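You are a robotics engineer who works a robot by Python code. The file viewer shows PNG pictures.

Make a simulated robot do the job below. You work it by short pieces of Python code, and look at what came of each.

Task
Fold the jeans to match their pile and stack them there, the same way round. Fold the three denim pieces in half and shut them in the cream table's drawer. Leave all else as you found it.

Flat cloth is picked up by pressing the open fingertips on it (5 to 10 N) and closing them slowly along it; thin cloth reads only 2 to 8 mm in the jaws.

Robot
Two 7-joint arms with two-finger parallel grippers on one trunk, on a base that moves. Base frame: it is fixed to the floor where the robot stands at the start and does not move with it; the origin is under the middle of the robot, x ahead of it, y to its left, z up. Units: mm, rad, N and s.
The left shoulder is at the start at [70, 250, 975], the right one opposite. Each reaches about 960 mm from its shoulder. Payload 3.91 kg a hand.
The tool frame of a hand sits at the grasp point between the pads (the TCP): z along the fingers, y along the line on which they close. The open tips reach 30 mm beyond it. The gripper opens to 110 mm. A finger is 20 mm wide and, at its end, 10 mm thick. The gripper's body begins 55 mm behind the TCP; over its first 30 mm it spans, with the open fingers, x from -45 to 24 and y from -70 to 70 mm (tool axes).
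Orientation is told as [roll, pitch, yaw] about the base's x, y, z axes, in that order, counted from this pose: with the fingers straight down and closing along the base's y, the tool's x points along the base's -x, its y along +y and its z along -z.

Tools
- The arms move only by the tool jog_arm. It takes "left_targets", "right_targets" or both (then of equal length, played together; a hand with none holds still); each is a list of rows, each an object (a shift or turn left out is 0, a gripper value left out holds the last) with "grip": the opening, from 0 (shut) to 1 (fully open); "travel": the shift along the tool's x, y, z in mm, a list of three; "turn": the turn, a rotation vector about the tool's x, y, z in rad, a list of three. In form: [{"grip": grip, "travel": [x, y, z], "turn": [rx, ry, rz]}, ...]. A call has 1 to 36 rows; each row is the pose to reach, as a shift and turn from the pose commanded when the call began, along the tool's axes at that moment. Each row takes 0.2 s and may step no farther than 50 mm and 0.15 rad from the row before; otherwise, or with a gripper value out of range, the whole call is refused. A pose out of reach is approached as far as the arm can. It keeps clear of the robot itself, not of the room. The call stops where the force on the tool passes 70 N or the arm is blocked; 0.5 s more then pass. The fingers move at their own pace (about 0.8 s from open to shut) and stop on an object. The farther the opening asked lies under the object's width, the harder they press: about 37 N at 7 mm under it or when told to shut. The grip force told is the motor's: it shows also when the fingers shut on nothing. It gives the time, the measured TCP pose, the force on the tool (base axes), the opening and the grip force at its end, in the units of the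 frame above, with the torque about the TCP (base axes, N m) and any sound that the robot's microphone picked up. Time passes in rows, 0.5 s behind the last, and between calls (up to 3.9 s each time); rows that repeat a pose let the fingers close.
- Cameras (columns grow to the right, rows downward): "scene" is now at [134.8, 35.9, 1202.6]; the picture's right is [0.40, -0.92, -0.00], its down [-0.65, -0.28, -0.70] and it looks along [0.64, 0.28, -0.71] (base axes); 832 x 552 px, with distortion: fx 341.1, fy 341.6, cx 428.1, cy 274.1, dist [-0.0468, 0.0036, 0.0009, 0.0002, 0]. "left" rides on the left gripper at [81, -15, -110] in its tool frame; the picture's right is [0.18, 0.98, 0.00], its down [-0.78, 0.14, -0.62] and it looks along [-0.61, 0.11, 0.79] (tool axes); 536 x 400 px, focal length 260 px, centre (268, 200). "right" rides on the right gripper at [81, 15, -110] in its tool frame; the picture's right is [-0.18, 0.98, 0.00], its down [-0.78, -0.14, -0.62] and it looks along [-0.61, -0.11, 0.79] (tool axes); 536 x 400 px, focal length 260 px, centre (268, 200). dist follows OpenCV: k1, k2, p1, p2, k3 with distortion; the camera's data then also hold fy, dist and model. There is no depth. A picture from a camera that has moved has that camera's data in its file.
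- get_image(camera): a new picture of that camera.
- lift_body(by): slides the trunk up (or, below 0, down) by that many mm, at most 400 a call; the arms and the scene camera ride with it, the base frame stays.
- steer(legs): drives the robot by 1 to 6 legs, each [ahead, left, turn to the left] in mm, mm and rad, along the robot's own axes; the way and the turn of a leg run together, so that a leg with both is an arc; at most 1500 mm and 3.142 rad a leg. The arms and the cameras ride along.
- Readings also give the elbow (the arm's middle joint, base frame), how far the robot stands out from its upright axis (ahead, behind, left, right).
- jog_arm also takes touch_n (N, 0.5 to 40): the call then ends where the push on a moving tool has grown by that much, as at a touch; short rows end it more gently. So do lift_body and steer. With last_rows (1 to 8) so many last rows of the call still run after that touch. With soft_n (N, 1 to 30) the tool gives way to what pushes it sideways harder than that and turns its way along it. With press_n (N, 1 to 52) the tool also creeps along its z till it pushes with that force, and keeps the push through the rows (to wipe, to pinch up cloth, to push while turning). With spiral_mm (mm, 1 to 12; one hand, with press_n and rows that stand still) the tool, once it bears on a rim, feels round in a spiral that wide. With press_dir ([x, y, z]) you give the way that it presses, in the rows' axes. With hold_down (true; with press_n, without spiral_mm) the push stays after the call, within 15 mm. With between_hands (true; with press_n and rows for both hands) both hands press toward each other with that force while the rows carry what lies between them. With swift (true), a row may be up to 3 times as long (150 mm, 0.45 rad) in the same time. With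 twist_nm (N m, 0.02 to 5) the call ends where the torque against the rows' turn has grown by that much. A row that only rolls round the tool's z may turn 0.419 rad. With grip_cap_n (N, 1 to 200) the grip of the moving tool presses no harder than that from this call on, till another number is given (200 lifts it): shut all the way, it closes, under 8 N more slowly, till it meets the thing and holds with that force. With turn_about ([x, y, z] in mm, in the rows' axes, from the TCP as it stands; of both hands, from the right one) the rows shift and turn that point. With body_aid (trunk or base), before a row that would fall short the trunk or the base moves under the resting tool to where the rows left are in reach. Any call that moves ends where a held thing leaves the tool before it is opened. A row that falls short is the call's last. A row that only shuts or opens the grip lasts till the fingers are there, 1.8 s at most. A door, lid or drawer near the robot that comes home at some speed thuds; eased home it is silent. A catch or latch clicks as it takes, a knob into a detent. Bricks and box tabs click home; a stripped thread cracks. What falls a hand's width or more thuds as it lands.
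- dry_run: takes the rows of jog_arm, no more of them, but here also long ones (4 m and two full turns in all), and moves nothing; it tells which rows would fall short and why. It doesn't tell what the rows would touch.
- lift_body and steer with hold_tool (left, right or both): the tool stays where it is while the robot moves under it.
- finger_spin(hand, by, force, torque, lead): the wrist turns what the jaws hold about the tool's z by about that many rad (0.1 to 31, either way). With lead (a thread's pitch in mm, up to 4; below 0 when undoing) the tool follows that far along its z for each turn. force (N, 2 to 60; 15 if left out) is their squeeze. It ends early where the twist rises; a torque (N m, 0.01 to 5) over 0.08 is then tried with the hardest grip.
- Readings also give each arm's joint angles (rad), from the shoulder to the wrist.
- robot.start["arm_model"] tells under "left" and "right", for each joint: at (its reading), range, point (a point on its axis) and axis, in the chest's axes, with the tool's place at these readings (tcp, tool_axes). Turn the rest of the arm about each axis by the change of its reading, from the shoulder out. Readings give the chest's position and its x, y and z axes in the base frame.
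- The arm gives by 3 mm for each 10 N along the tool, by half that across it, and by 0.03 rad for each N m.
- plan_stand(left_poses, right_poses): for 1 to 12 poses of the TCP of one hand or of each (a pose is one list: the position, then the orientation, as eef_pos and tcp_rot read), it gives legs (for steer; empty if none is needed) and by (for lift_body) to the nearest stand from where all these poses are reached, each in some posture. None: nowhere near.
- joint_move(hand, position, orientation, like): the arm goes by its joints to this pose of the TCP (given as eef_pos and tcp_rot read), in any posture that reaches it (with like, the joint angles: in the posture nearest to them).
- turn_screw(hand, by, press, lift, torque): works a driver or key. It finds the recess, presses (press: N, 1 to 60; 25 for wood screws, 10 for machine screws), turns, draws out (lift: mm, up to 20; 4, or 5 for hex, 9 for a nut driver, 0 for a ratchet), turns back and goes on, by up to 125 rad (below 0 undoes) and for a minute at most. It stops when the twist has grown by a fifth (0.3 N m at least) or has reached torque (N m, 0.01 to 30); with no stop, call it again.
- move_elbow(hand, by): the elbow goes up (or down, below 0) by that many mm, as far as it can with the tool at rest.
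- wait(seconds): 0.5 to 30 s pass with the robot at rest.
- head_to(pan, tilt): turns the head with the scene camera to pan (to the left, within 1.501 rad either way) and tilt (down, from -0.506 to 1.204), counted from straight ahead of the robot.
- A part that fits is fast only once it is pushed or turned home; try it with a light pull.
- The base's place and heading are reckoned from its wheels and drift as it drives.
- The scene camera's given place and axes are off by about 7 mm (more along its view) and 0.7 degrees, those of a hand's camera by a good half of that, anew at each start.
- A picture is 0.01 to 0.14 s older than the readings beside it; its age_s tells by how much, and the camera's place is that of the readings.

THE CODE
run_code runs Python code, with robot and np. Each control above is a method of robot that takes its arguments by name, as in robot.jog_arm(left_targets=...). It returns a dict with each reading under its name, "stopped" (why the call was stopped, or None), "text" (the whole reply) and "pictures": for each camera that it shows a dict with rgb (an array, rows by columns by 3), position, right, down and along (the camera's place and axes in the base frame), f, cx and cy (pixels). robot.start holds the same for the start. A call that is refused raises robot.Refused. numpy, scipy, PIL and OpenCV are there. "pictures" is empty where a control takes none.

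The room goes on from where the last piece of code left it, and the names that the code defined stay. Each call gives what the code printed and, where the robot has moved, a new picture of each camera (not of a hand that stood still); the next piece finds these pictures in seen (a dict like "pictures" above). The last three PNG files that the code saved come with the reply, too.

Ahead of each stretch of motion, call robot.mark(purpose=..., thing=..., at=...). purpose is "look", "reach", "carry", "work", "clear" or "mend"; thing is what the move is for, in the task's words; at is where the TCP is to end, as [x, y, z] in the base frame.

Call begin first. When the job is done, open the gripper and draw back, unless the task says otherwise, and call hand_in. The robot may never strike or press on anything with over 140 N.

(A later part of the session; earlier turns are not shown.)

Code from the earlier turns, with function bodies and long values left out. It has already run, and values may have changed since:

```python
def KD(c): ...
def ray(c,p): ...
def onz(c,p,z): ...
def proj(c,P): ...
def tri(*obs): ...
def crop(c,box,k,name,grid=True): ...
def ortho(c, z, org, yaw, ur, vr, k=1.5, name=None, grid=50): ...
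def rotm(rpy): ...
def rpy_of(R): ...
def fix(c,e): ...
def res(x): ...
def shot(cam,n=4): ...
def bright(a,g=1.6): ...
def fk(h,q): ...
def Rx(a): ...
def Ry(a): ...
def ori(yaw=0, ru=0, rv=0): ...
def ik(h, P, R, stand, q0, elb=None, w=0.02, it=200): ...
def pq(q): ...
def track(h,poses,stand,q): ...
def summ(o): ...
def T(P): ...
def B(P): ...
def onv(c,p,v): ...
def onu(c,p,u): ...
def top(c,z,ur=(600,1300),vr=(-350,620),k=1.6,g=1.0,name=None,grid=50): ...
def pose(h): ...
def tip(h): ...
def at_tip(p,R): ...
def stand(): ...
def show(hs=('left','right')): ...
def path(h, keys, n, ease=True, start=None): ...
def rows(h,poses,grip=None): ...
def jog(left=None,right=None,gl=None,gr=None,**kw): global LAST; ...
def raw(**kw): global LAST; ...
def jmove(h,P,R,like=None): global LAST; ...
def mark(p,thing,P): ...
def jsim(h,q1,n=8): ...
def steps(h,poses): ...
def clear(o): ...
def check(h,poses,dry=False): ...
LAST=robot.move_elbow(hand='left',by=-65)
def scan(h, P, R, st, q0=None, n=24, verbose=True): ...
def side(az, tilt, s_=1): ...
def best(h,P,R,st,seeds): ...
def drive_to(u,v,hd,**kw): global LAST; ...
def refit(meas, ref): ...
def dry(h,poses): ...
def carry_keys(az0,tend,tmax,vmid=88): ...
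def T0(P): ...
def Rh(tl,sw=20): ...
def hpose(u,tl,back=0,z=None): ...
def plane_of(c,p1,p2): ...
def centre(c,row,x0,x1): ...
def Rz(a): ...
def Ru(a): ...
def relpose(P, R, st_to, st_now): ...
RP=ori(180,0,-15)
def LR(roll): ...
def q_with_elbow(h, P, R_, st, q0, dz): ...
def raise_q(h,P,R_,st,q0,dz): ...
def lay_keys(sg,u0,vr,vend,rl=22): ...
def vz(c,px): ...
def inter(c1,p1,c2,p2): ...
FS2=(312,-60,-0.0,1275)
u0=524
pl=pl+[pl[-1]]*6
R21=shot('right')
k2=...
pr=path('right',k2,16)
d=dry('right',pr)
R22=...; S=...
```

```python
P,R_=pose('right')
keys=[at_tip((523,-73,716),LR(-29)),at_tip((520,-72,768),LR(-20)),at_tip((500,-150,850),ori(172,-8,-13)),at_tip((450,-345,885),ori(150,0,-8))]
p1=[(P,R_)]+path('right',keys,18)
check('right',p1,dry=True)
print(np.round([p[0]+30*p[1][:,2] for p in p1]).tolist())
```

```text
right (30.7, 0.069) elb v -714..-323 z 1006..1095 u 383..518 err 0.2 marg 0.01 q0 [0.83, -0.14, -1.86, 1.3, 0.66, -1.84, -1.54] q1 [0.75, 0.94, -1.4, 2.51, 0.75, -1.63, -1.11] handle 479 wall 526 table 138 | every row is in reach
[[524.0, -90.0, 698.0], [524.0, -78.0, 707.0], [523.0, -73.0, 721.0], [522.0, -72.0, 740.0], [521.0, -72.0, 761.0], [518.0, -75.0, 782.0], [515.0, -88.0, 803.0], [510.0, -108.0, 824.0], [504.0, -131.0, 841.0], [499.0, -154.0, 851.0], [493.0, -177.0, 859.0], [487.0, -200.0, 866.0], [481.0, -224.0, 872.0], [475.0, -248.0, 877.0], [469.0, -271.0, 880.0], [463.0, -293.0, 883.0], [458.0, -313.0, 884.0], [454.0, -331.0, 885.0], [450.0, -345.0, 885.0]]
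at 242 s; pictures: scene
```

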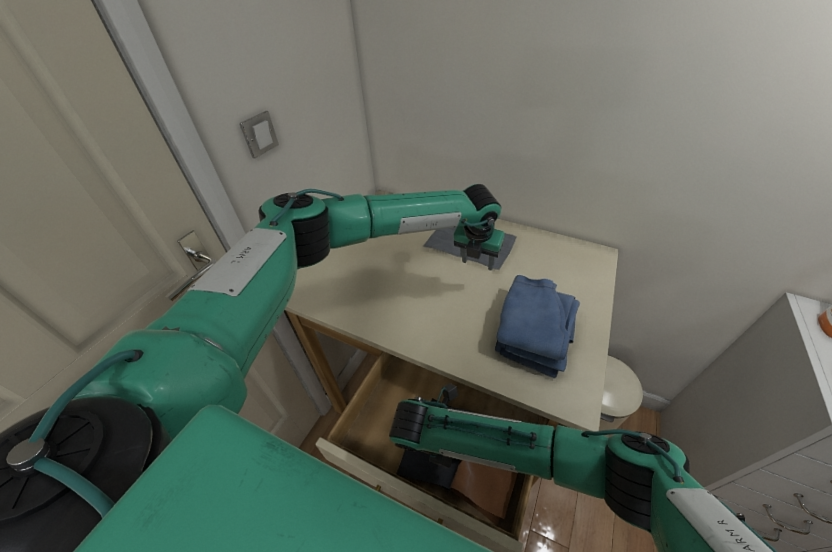

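```python
print([T(onz(R21,p,0)).round().tolist() for p in ((502,67),(500,100))],[T(onz(R22,p,0)).round().tolist() for p in ((497,68),(493,100))])
keys=[at_tip((523,-73,716),LR(-29)),at_tip((520,-72,768),LR(-20)),at_tip((505,-150,835),ori(172,-6,-13)),at_tip((490,-350,850),ori(150,0,-3))]
p1=[(P,R_)]+path('right',keys,17)
check('right',p1,dry=True)
```

```text
[[494.0, -1425.0, 0.0], [364.0, -1441.0, -0.0]] [[449.0, -2059.0, -0.0], [267.0, -2069.0, 0.0]]
right (32.4, 0.084) elb v -710..-323 z 1006..1096 u 391..516 err 0.2 marg 0.15 q0 [0.83, -0.14, -1.86, 1.3, 0.66, -1.84, -1.54] q1 [0.78, 0.93, -1.39, 2.32, 0.87, -1.54, -1.24] handle 480 wall 526 table 138 | every row is in reach
at 242 s; pictures: scene
```

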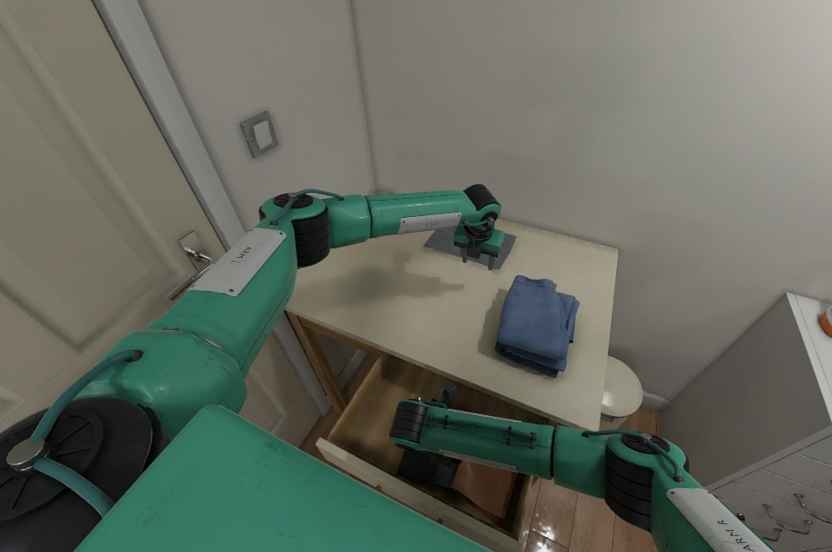

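```python
keys[-1]=at_tip((480,-365,850),ori(150,0,-3))
p1=[(P,R_)]+path('right',keys,17)
mark('clear','brown denim piece',keys[-1][0])
jog(right=p1,gr=[20]*6+[24,28,32,36]+[40]*8)
S=shot('scene')
top(S,690,(380,700),(-280,220),2.4,1.8,'t1.png')
```

```text
t 246.4 stopped: None
right tcp [ 478.5 -366.7  880.9] tip [ 480.  -366.7  850.9] z [0.05, 0.0, -1.0] F [-0.5 -0.2 -0.3] w 40.4 gf 0.1 elb [ 381.2 -725.  1114.1] q [0.82, 0.98, -1.46, 2.35, 0.86, -1.48, -1.23]
["right joints allow a turn about the tool's z of: [4.887, -1.92]"]
at 246 s; pictures: scene, right, t1.png
```

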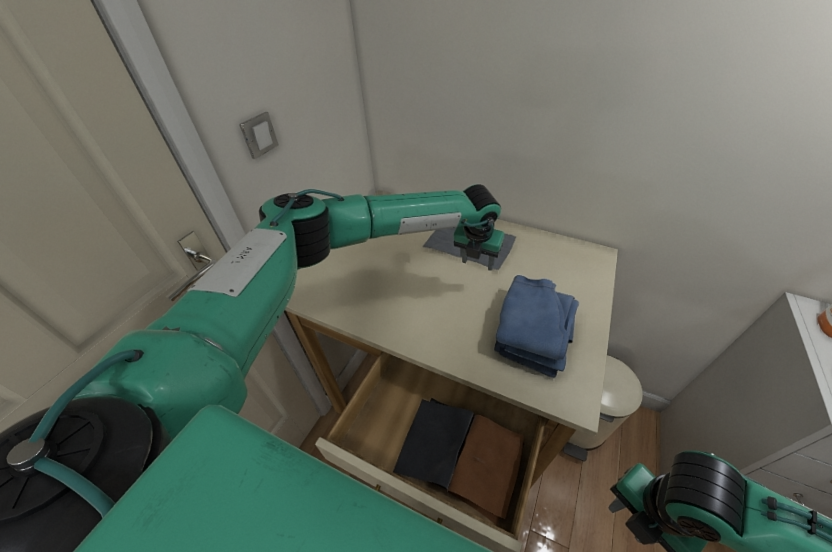

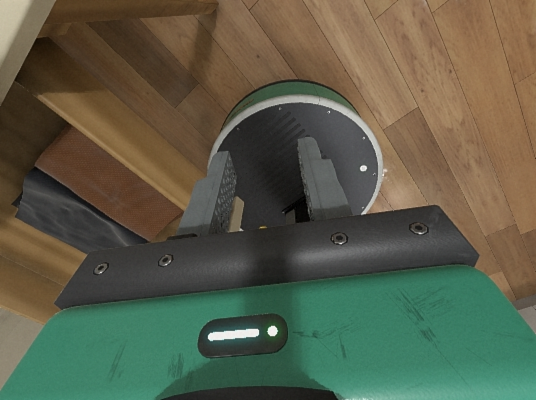

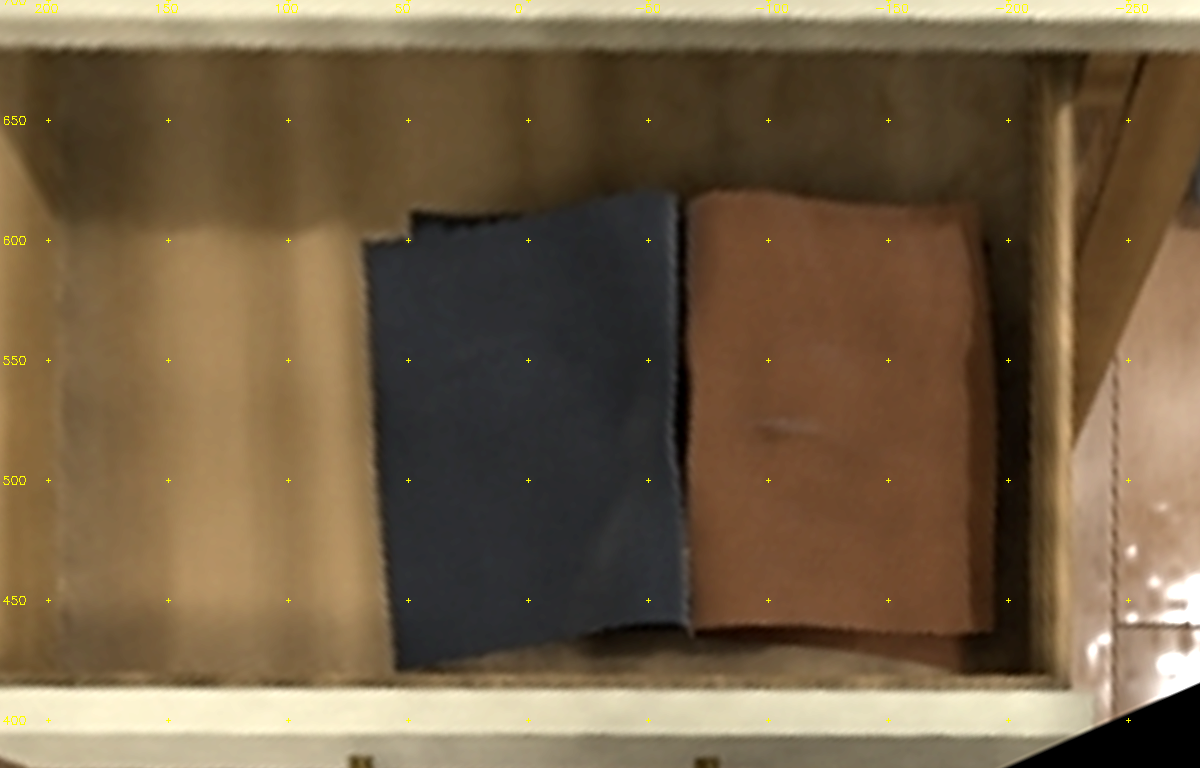

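```python
print(relpose(*pose('right'),stand(),FS2)[0], relpose(*pose('left'),stand(),FS2)[0])
mark('reach','grey denim piece',at_tip((1100,133,813),RP)[0])
drive_to(310,-60,0.0)
show()
S=shot('scene'); L23=shot('left')
top(L23,803,(980,1240),(-50,320),2.6,1.5,'t2.png')
top(S,800,(600,1300),(-350,620),1.2,1.5,'t1.png')
```

```text
[ 661.  -272.9  880.9] [1088.1  133.8  934.1]
stand [312.49, -59.15, -0.0, 1275.9] None
t 248.8 stopped: None
left tcp [1088.9  133.1  934.3] tip [1096.6  133.2  905.3] z [0.26, 0.0, -0.97] F [ 0.1 -0.3 -0.1] w 59.6 gf 0.1 elb [ 744.9  349.2 1198. ] q [1.36, 0.45, -1.61, 1.13, -1.87, 1.17, 0.74]
right tcp [ 661.7 -272.1  880.6] tip [ 663.3 -272.1  850.6] z [0.05, -0.0, -1.0] F [-0.  -0.4  0.1] w 40.4 gf 0.1 elb [ 558.1 -628.2 1114. ] q [0.82, 0.98, -1.46, 2.35, 0.86, -1.48, -1.23]
at 249 s; pictures: scene, right, left, t2.png, t1.png
```

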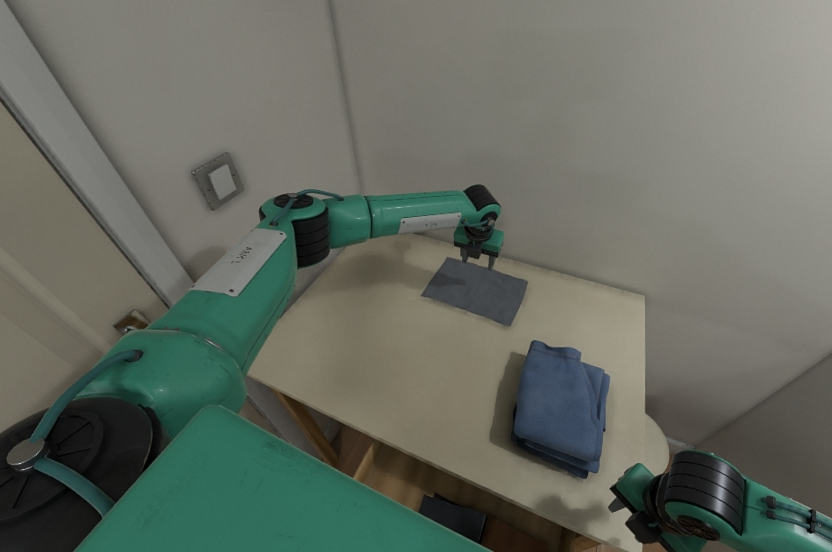

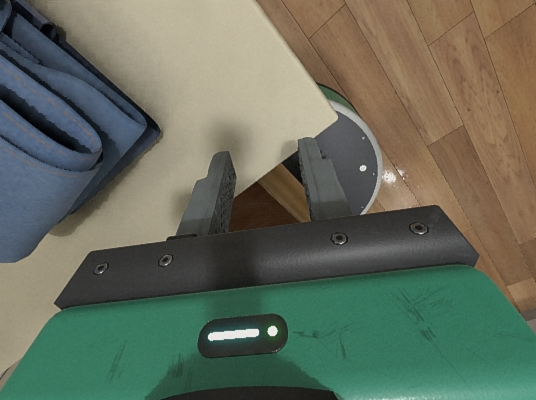

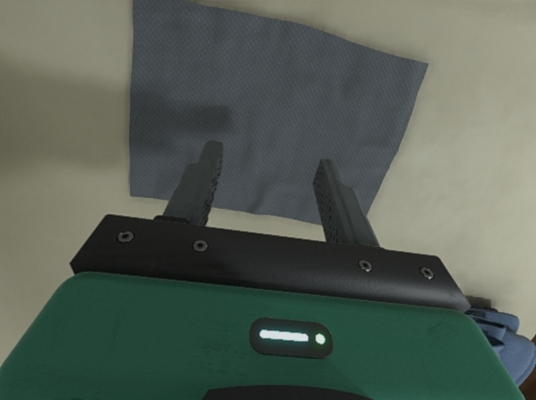

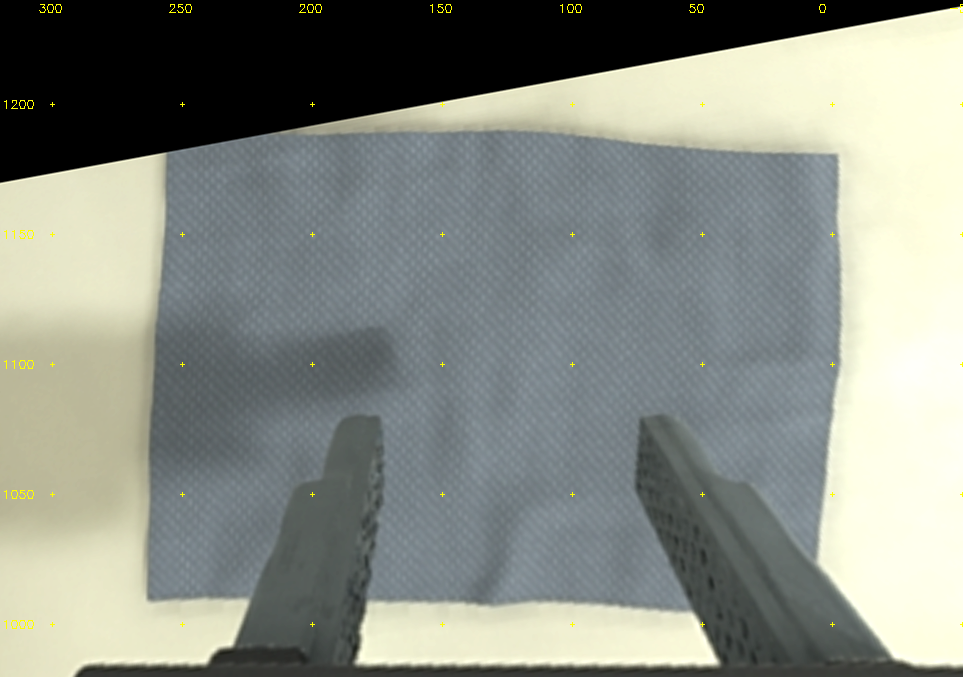

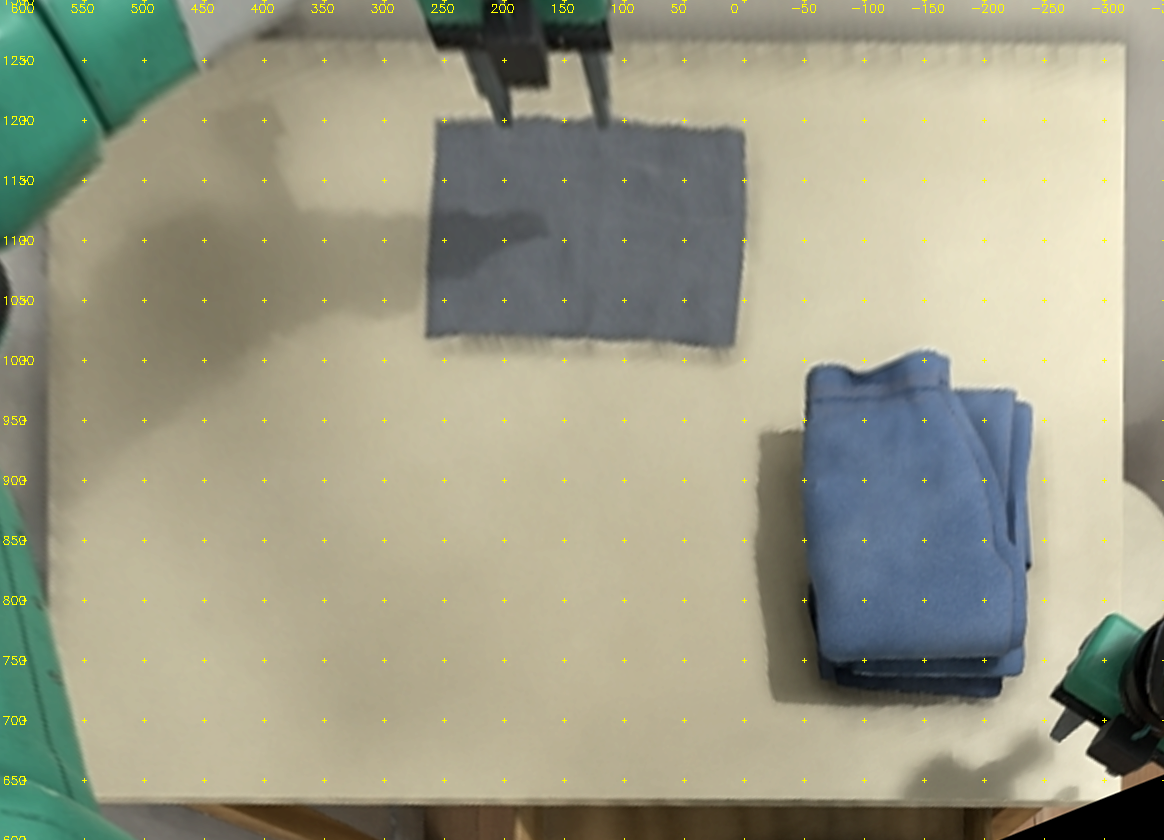

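```python
RG=Rz(np.radians(-3.5))@RP
tgt=at_tip((1098,133,813),RG)
pl=path('left',[tgt],6)
print(dry('left',pl))
jog(left=pl,gl=60)
t0=np.array(LAST['left_ft_torque'])
raw(left_targets=[{}]*6,press_n=8)
print('torque',(Rz(-0.3096)@(np.array(LAST['left_ft_torque'])-t0)).round(3).tolist())
print(np.round(pose('left')[1],3).tolist())
L24=shot('left')
top(L24,803,(1020,1220),(-30,290),2.8,1.5,'t2.png')
```

```text
every row is in reach
t 251.0 stopped: None
left tcp [1090.4  133.6  842.5] tip [1098.1  133.2  813.5] z [0.26, -0.01, -0.97] F [ 0.1 -0.1  0. ] w 59.6 gf 0.1 elb [ 742.   324.  1150.9] q [1.24, 0.38, -1.63, 0.96, -1.89, 1.03, 0.62]
["left joints allow a turn about the tool's z of: [3.665, -2.443]"]
t 252.4 stopped: None
left tcp [1092.7  134.2  837. ] tip [1100.4  133.7  808. ] z [0.26, -0.02, -0.97] F [-2.   0.7  9. ] w 59.6 gf 0.1 elb [ 742.5  318.6 1146.9] q [1.23, 0.37, -1.62, 0.93, -1.88, 1.02, 0.6]
["left joints allow a turn about the tool's z of: [3.491, -2.443]"]
torque [-0.086, 0.091, -0.03]
[[0.965, -0.063, 0.256], [-0.061, -0.998, -0.016], [0.256, 0.0, -0.967]]
at 252 s; pictures: scene, left, t2.png
```

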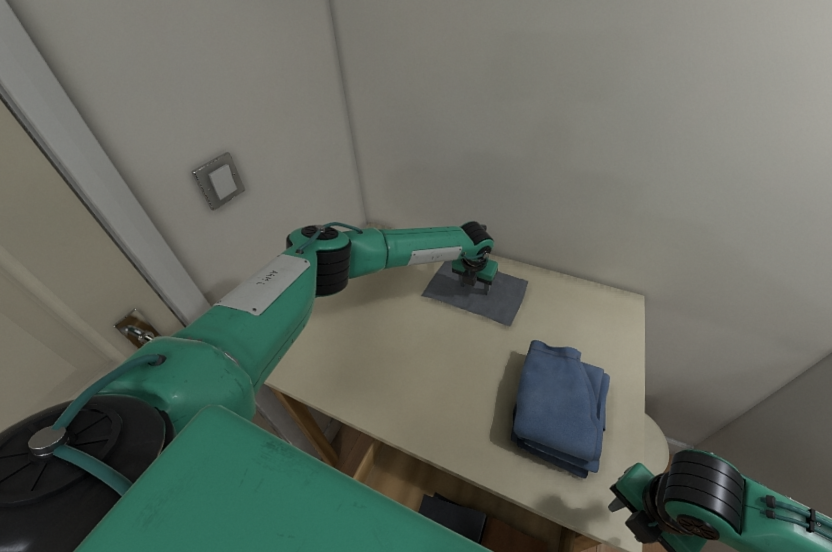

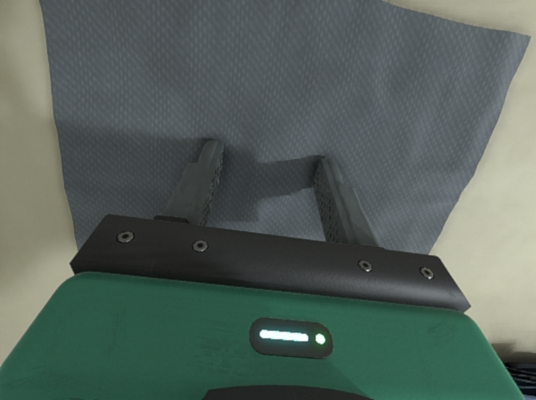

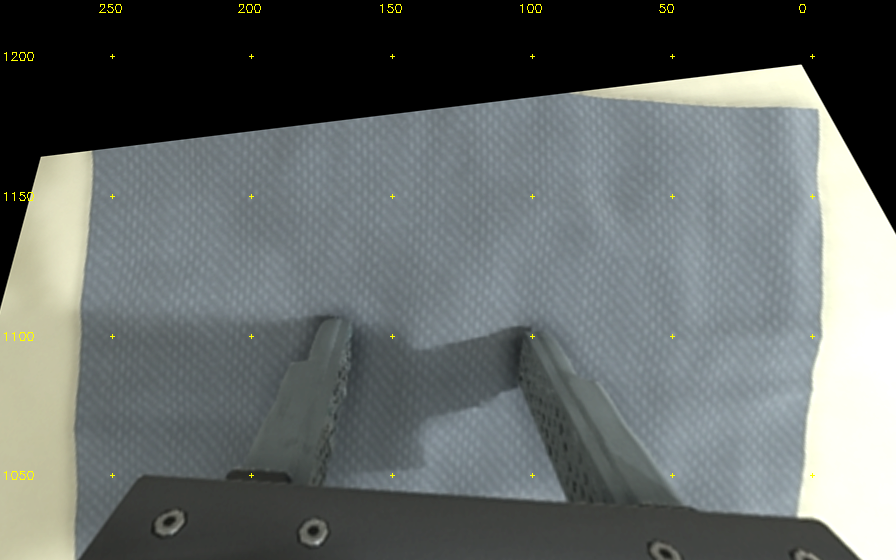

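```python
mark('work','grey denim piece',pose('left')[0])
tn=(-0.004*np.array([0.967,0,0.255])).tolist()
raw(left_targets=[dict(grip=x/110,turn=tn) for x in (50,40,30,20,10,0,0)],press_n=8)
L25=shot('left'); S=shot('scene')
top(L25,803,(1020,1220),(-30,290),2.8,1.5,'t2.png')
top(S,800,(960,1260),(-50,320),2.4,1.5,'t1.png')
```

```text
t 255.0 stopped: None
left tcp [1093.2  132.8  837.2] tip [1101.2  132.1  808.3] z [0.27, -0.02, -0.96] F [ 0.1 -1.   8.1] w 2.4 gf 36.7 elb [ 741.7  319.6 1145.9] q [1.23, 0.37, -1.62, 0.94, -1.89, 1.0, 0.61]
["left joints allow a turn about the tool's z of: [3.491, -2.443]"]
at 255 s; pictures: scene, left, t2.png, t1.png
```

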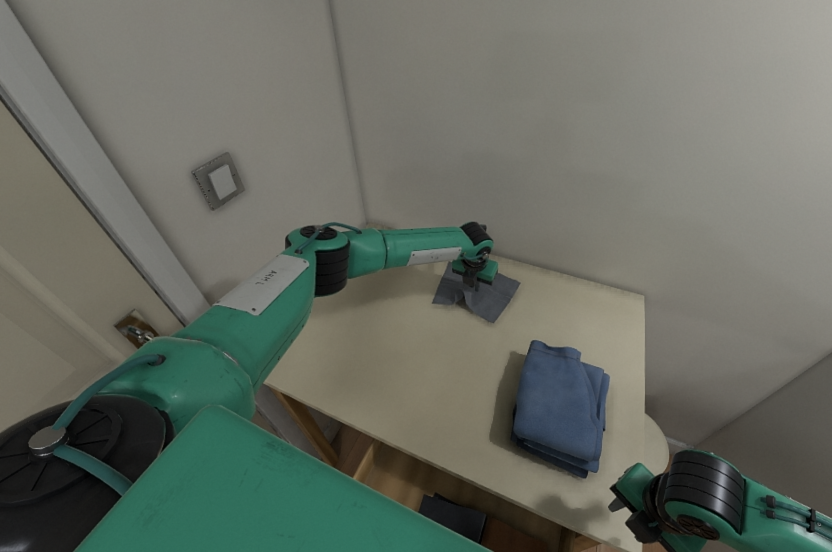

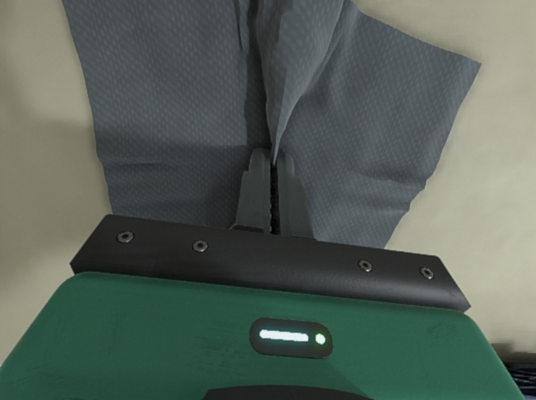

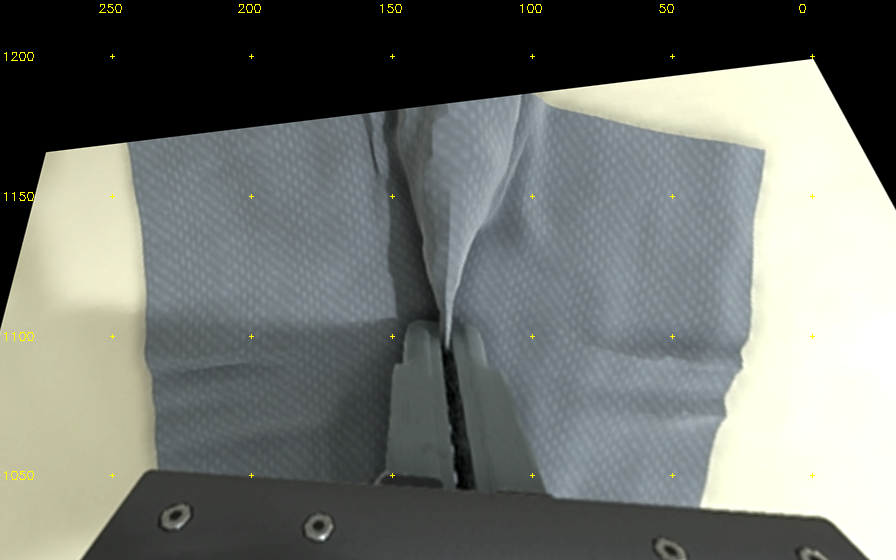

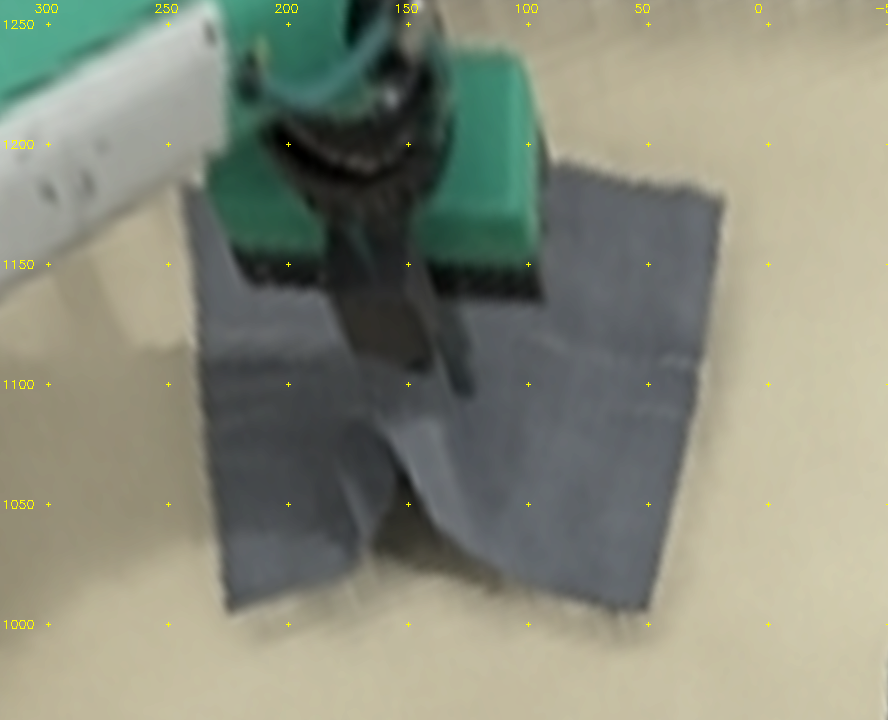

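```python
tgt=at_tip((1060,190,955),RP)
mark('work','grey denim piece',tgt[0])
pl=path('left',[at_tip((1100,132,865),RG),at_tip((1092,140,925),RG),tgt],11)
check('left',pl,dry=True)
jog(left=pl)
L26=shot('left'); S=shot('scene')
crop(bright(S['rgb'],1.8),(380,170,540,320),6,'s.png',grid=False)
```

```text
left (22.3, 0.018) elb v 320..415 z 1154..1226 u 713..745 err 0.2 marg 0.77 q0 [1.24, 0.38, -1.62, 0.95, -1.88, 1.03, 0.61] q1 [1.41, 0.64, -1.59, 1.35, -1.85, 1.24, 0.76] handle 222 wall 107 table 189 | every row is in reach
t 257.7 stopped: None
left tcp [1052.6  191.3  980.6] tip [1060.2  191.4  951.6] z [0.25, 0.0, -0.97] F [0.4 0.4 0.1] w 2.4 gf 36.5 elb [ 711.9  417.4 1220. ] q [1.4, 0.65, -1.58, 1.35, -1.86, 1.24, 0.76]
["left joints allow a turn about the tool's z of: [3.665, -2.269]"]
at 258 s; pictures: scene, left, s.png
```

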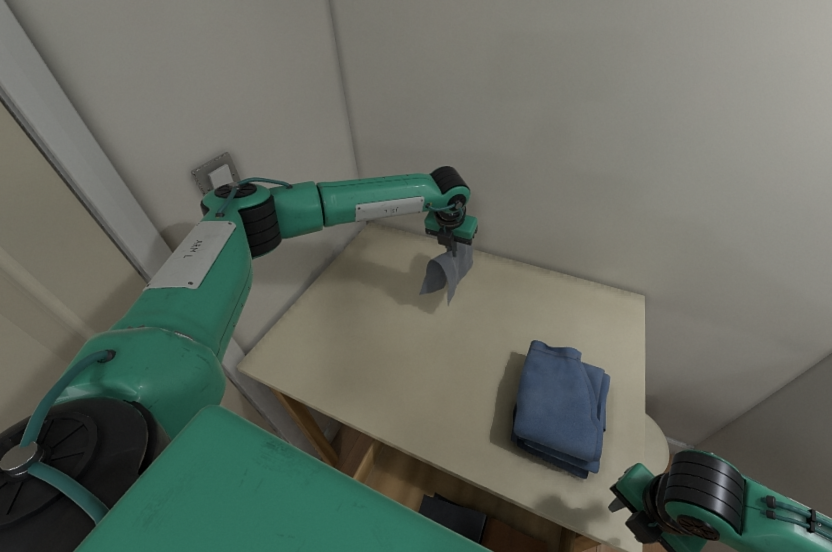

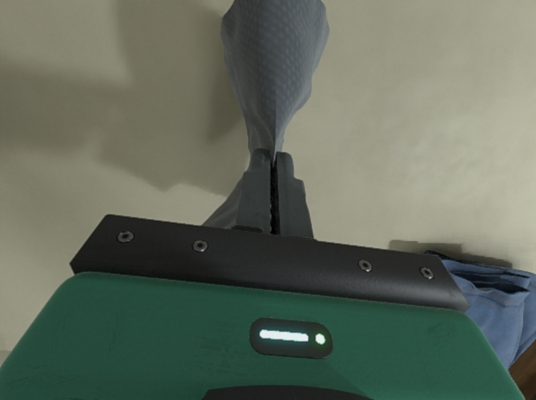

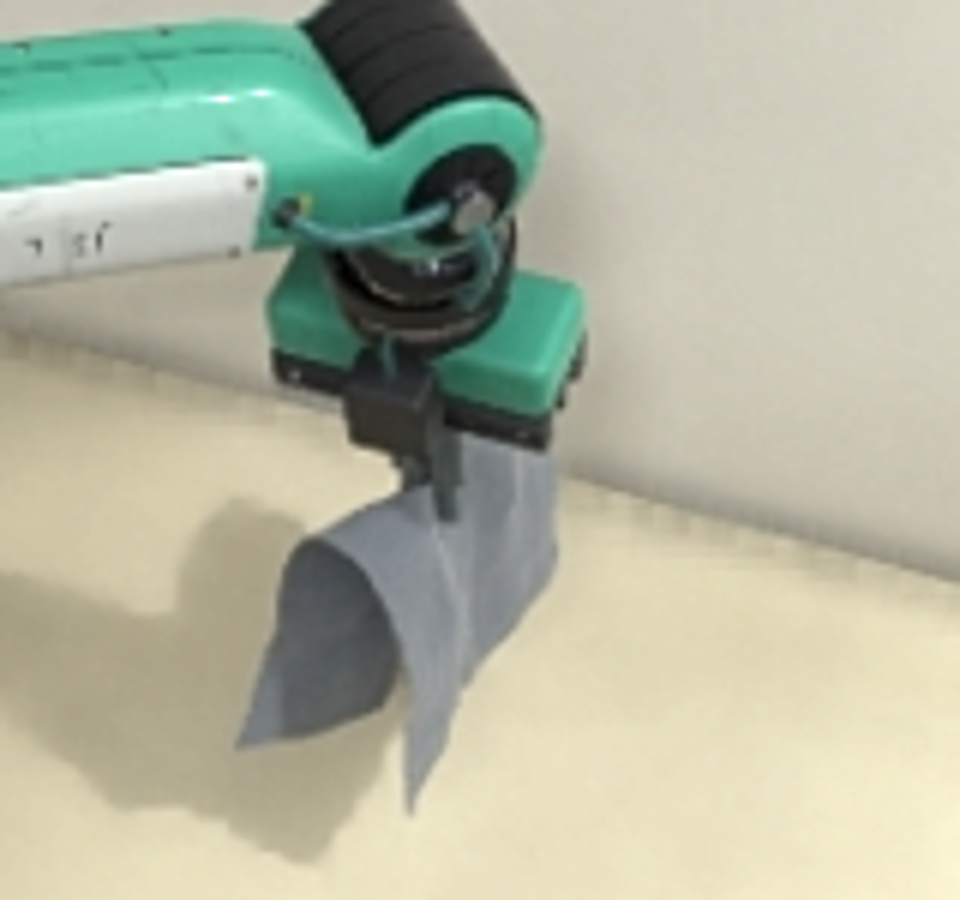

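```python
mark('carry','grey denim piece',at_tip((522,76,698),LR(32))[0])
drive_to(127,-157,0.025)
show()
S=shot('scene')
top(S,690,(380,700),(-280,260),2.2,1.8,'t1.png')
keys=[at_tip((720,215,950),LR(6)),at_tip((560,266,932),LR(12)),at_tip((529,270,880),LR(14)),at_tip((523,269,822),LR(15))]
pl=path('left',keys,18)
check('left',pl,dry=True)
```

```text
stand [128.02, -156.29, 0.02, 1275.9] None
t 260.6 stopped: None
left tcp [861.  112.7 980.1] tip [868.5 113.  951.1] z [0.25, 0.01, -0.97] F [ 0.1 -0.1 -0.1] w 2.4 gf 36.9 elb [ 513.9  329.6 1220. ] q [1.4, 0.65, -1.58, 1.35, -1.86, 1.24, 0.76]
right tcp [ 482.9 -360.6  880.2] tip [ 484.3 -360.6  850.2] z [0.05, 0.0, -1.0] F [ 0.1 -0.3  0.1] w 40.4 gf 0.0 elb [ 388.3 -719.9 1113.9] q [0.82, 0.98, -1.46, 2.34, 0.86, -1.48, -1.23]
left (35.9, 0.02) elb v 339..490 z 1220..1252 u 263..508 err 0.0 marg 0.21 q0 [1.4, 0.68, -1.58, 1.39, -1.86, 1.25, 0.76] q1 [1.12, 1.31, -1.88, 2.21, -2.55, 1.19, 1.17] handle 167 wall 47 table 239 | every row is in reach
at 262 s; pictures: scene, right, left, t1.png
```

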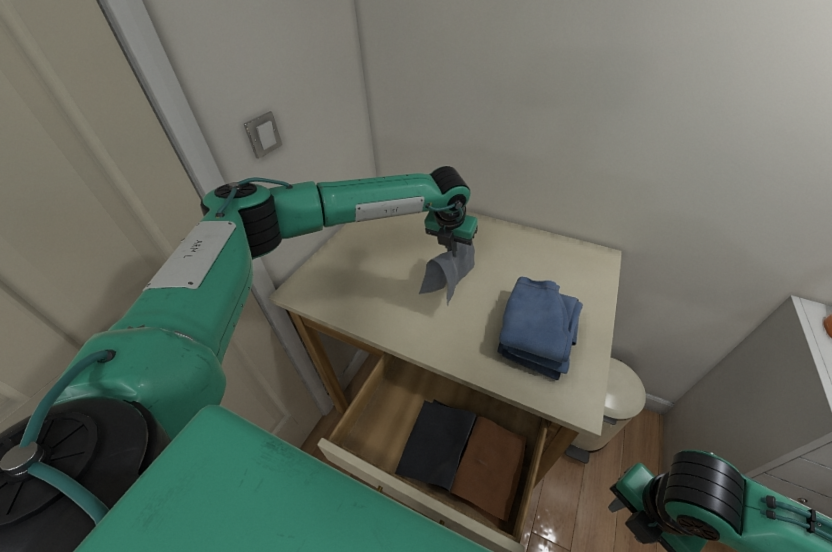

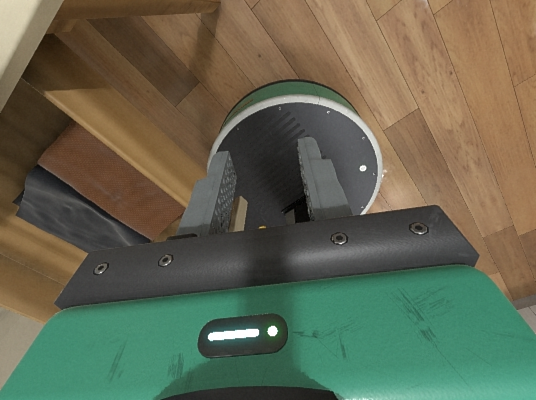

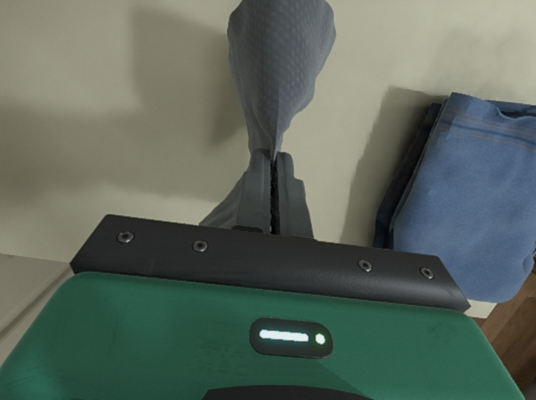

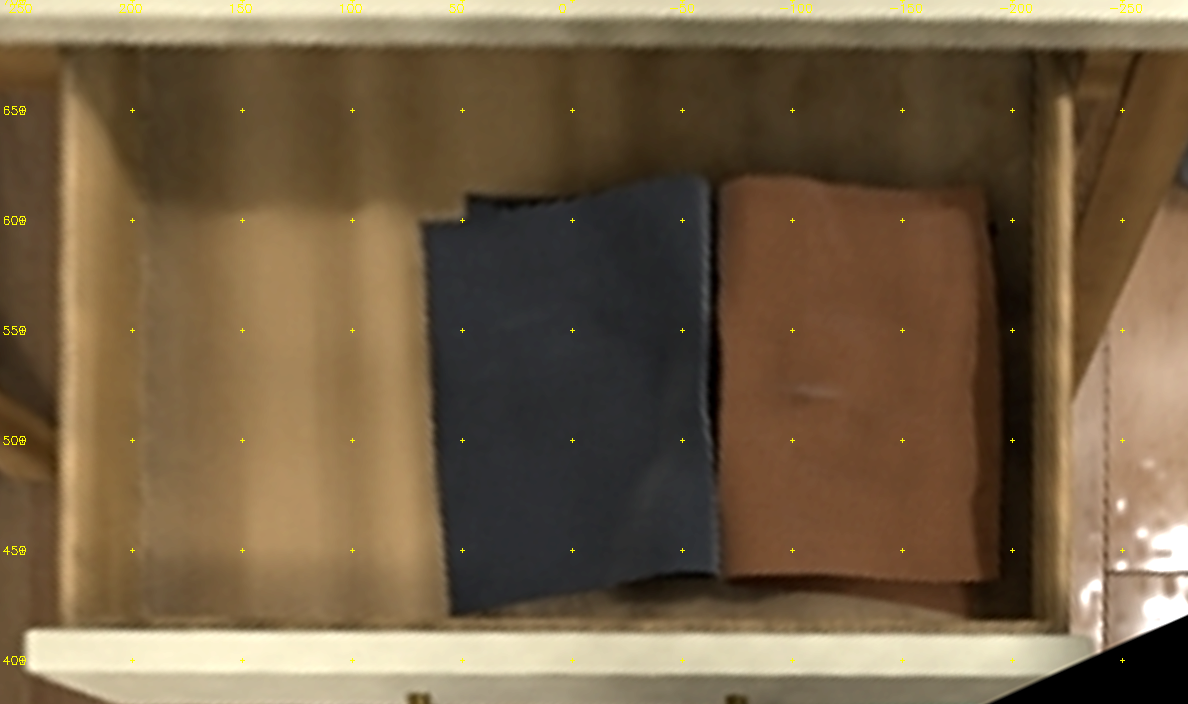

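```python
u0=522
keys=[at_tip((720,215,950),LR(6)),at_tip((560,266,932),LR(12)),at_tip((528,271,880),LR(14)),at_tip((u0,268,824),LR(15))]
pl=path('left',keys,19)
k2=[at_tip((u0,205,788),LR(19)),at_tip((u0,155,745),LR(24)),at_tip((u0,109,713),LR(29)),at_tip((u0,75,699),LR(32))]
pl=pl+path('left',k2,17,start=pl[-1])
check('left',pl,dry=False)
d=dry('left',pl); print(d)
if 'every row' in d:
    jog(left=pl)
    S=shot('scene'); L27=shot('left')
    top(L27,686,(380,680),(-60,260),3,1.8,'t2.png')
    top(S,690,(380,700),(-230,260),2.2,1.8,'t1.png')
```

```text
left (33.9, 0.025) elb v 295..490 z 1049..1252 u 262..508 err 0.2 marg 0.18 q0 [1.4, 0.68, -1.58, 1.39, -1.86, 1.25, 0.76] q1 [0.88, 0.55, -1.93, 1.85, -2.67, 1.71, 1.55] handle 118 wall 47 table 140 | 
every row is in reach
t 269.6 stopped: None
left tcp [514.   59.6 724.2] tip [521.7  75.  699.6] z [0.26, 0.51, -0.82] F [-0.2  0.1 -0.6] w 2.4 gf 36.4 elb [ 466.6  290.1 1055. ] q [0.92, 0.53, -1.99, 1.85, -2.64, 1.69, 1.59]
["left joints allow a turn about the tool's z of: [4.887, -1.571]"]
at 270 s; pictures: scene, left, t2.png, t1.png
```

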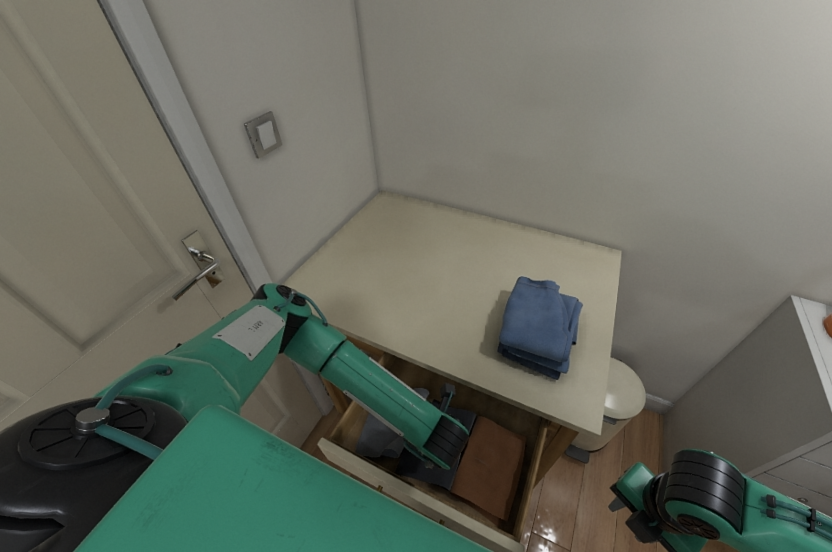

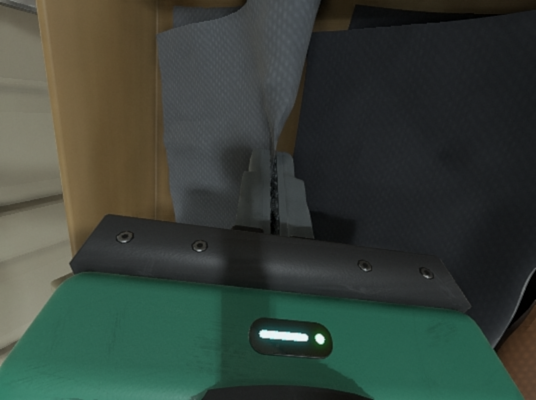

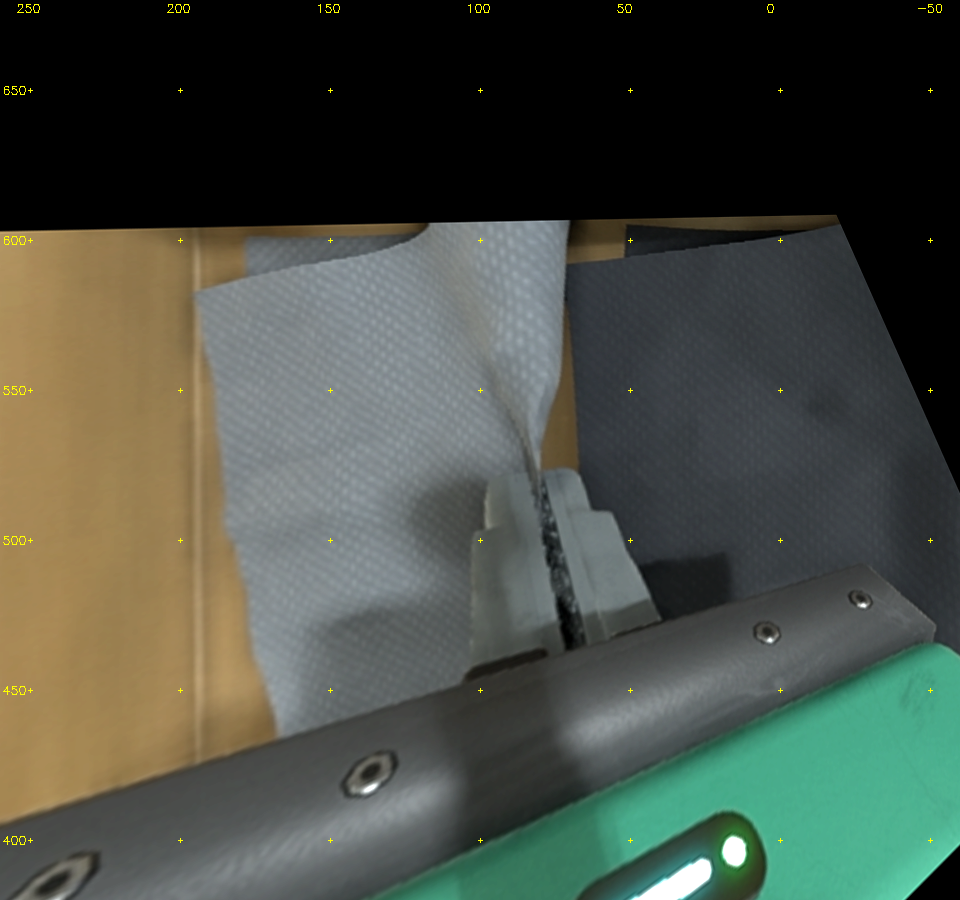

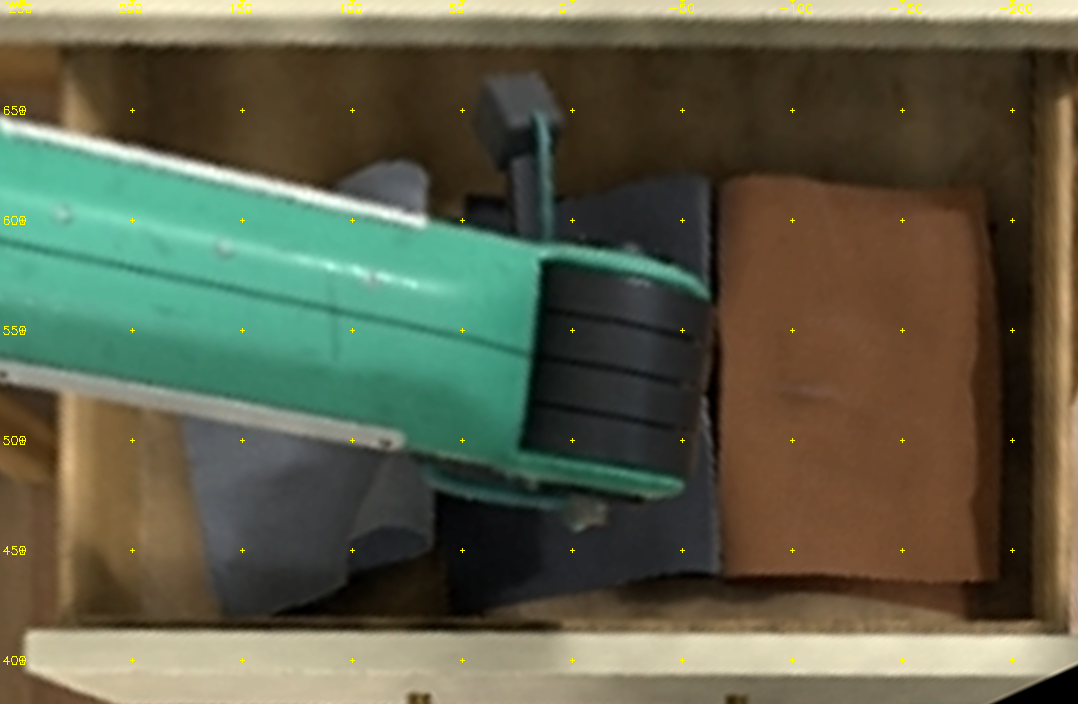

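```python
tgt=at_tip((514,90,698),LR(32))
mark('work','grey denim piece',tgt[0])
jog(left=path('left',[tgt],5))
S=shot('scene'); L28=shot('left')
top(L28,686,(380,680),(-60,260),3,1.8,'t2.png')
top(S,690,(380,700),(-230,260),2.2,1.8,'t1.png')
```

```text
t 270.9 stopped: None
left tcp [506.2  75.  722.2] tip [513.9  90.4 697.6] z [0.26, 0.51, -0.82] F [-0.2 -0.2 -0.5] w 2.4 gf 36.4 elb [ 459.   303.  1058.1] q [0.92, 0.56, -2.0, 1.87, -2.66, 1.67, 1.6]
["left joints allow a turn about the tool's z of: [4.887, -1.571]"]
at 271 s; pictures: scene, left, t2.png, t1.png
```

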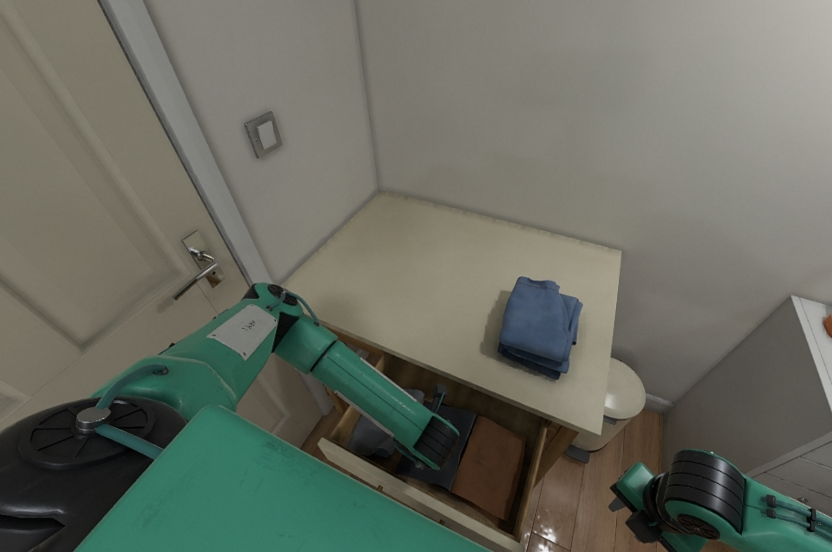

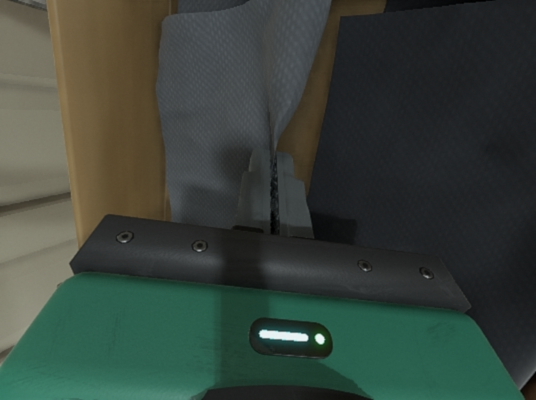

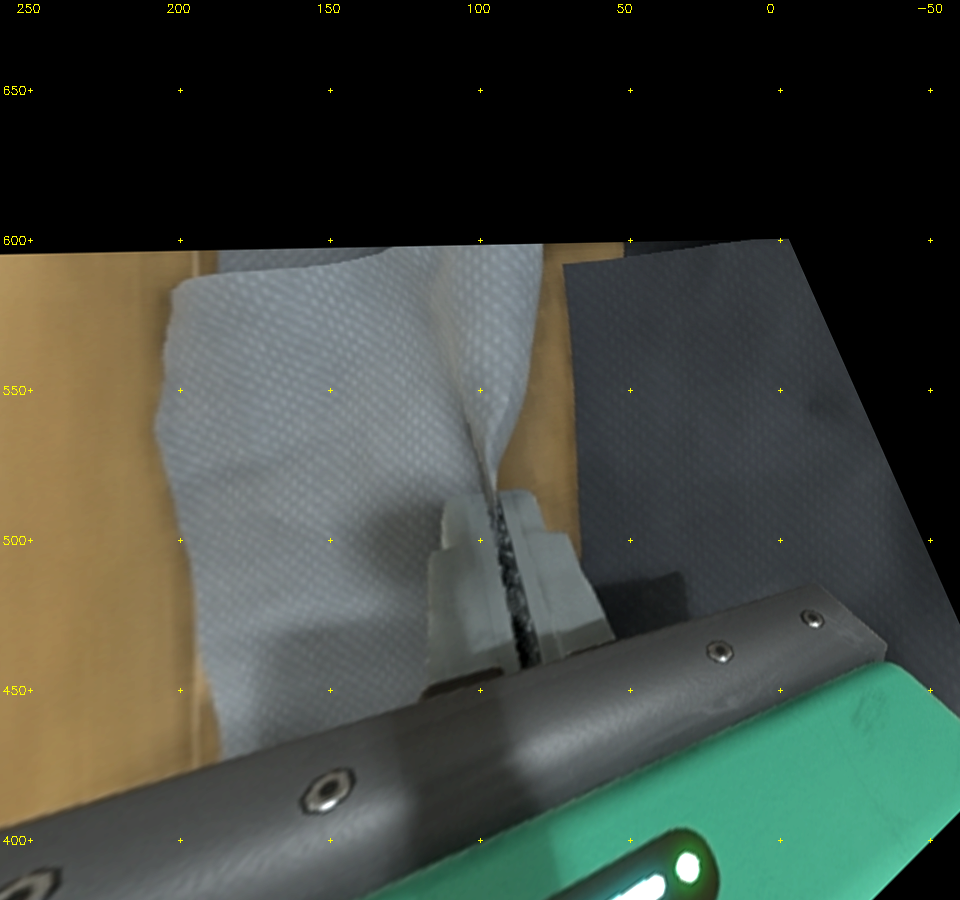

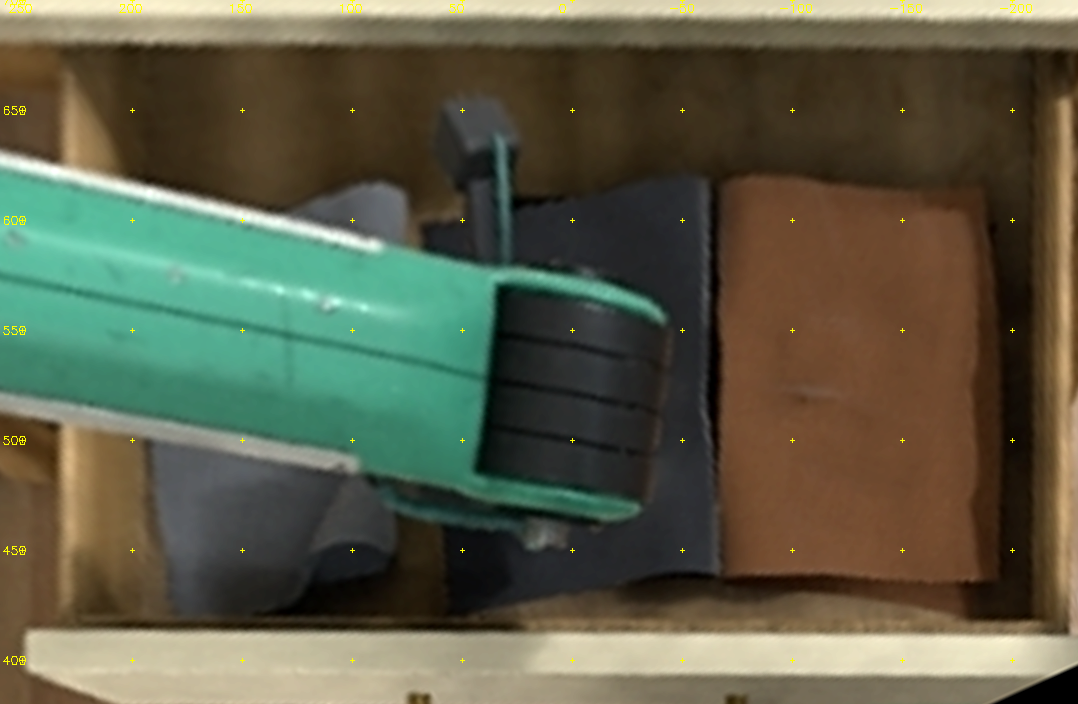

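```python
tgt=at_tip((527,69,698),LR(33))
mark('work','grey denim piece',tgt[0])
jog(left=path('left',[tgt],6))
S=shot('scene'); L29=shot('left')
top(L29,686,(380,680),(-60,260),3,1.8,'t2.png')
top(S,690,(380,700),(-230,260),2.2,1.8,'t1.png')
```

```text
t 272.6 stopped: None
left tcp [519.1  52.2 721.7] tip [527.   68.  697.5] z [0.27, 0.53, -0.81] F [-0.1  0.  -1.5] w 2.4 gf 36.3 elb [ 482.   272.8 1062. ] q [0.96, 0.48, -2.05, 1.82, -2.6, 1.68, 1.62]
["left joints allow a turn about the tool's z of: [4.887, -1.571]"]
at 273 s; pictures: scene, left, t2.png, t1.png
```

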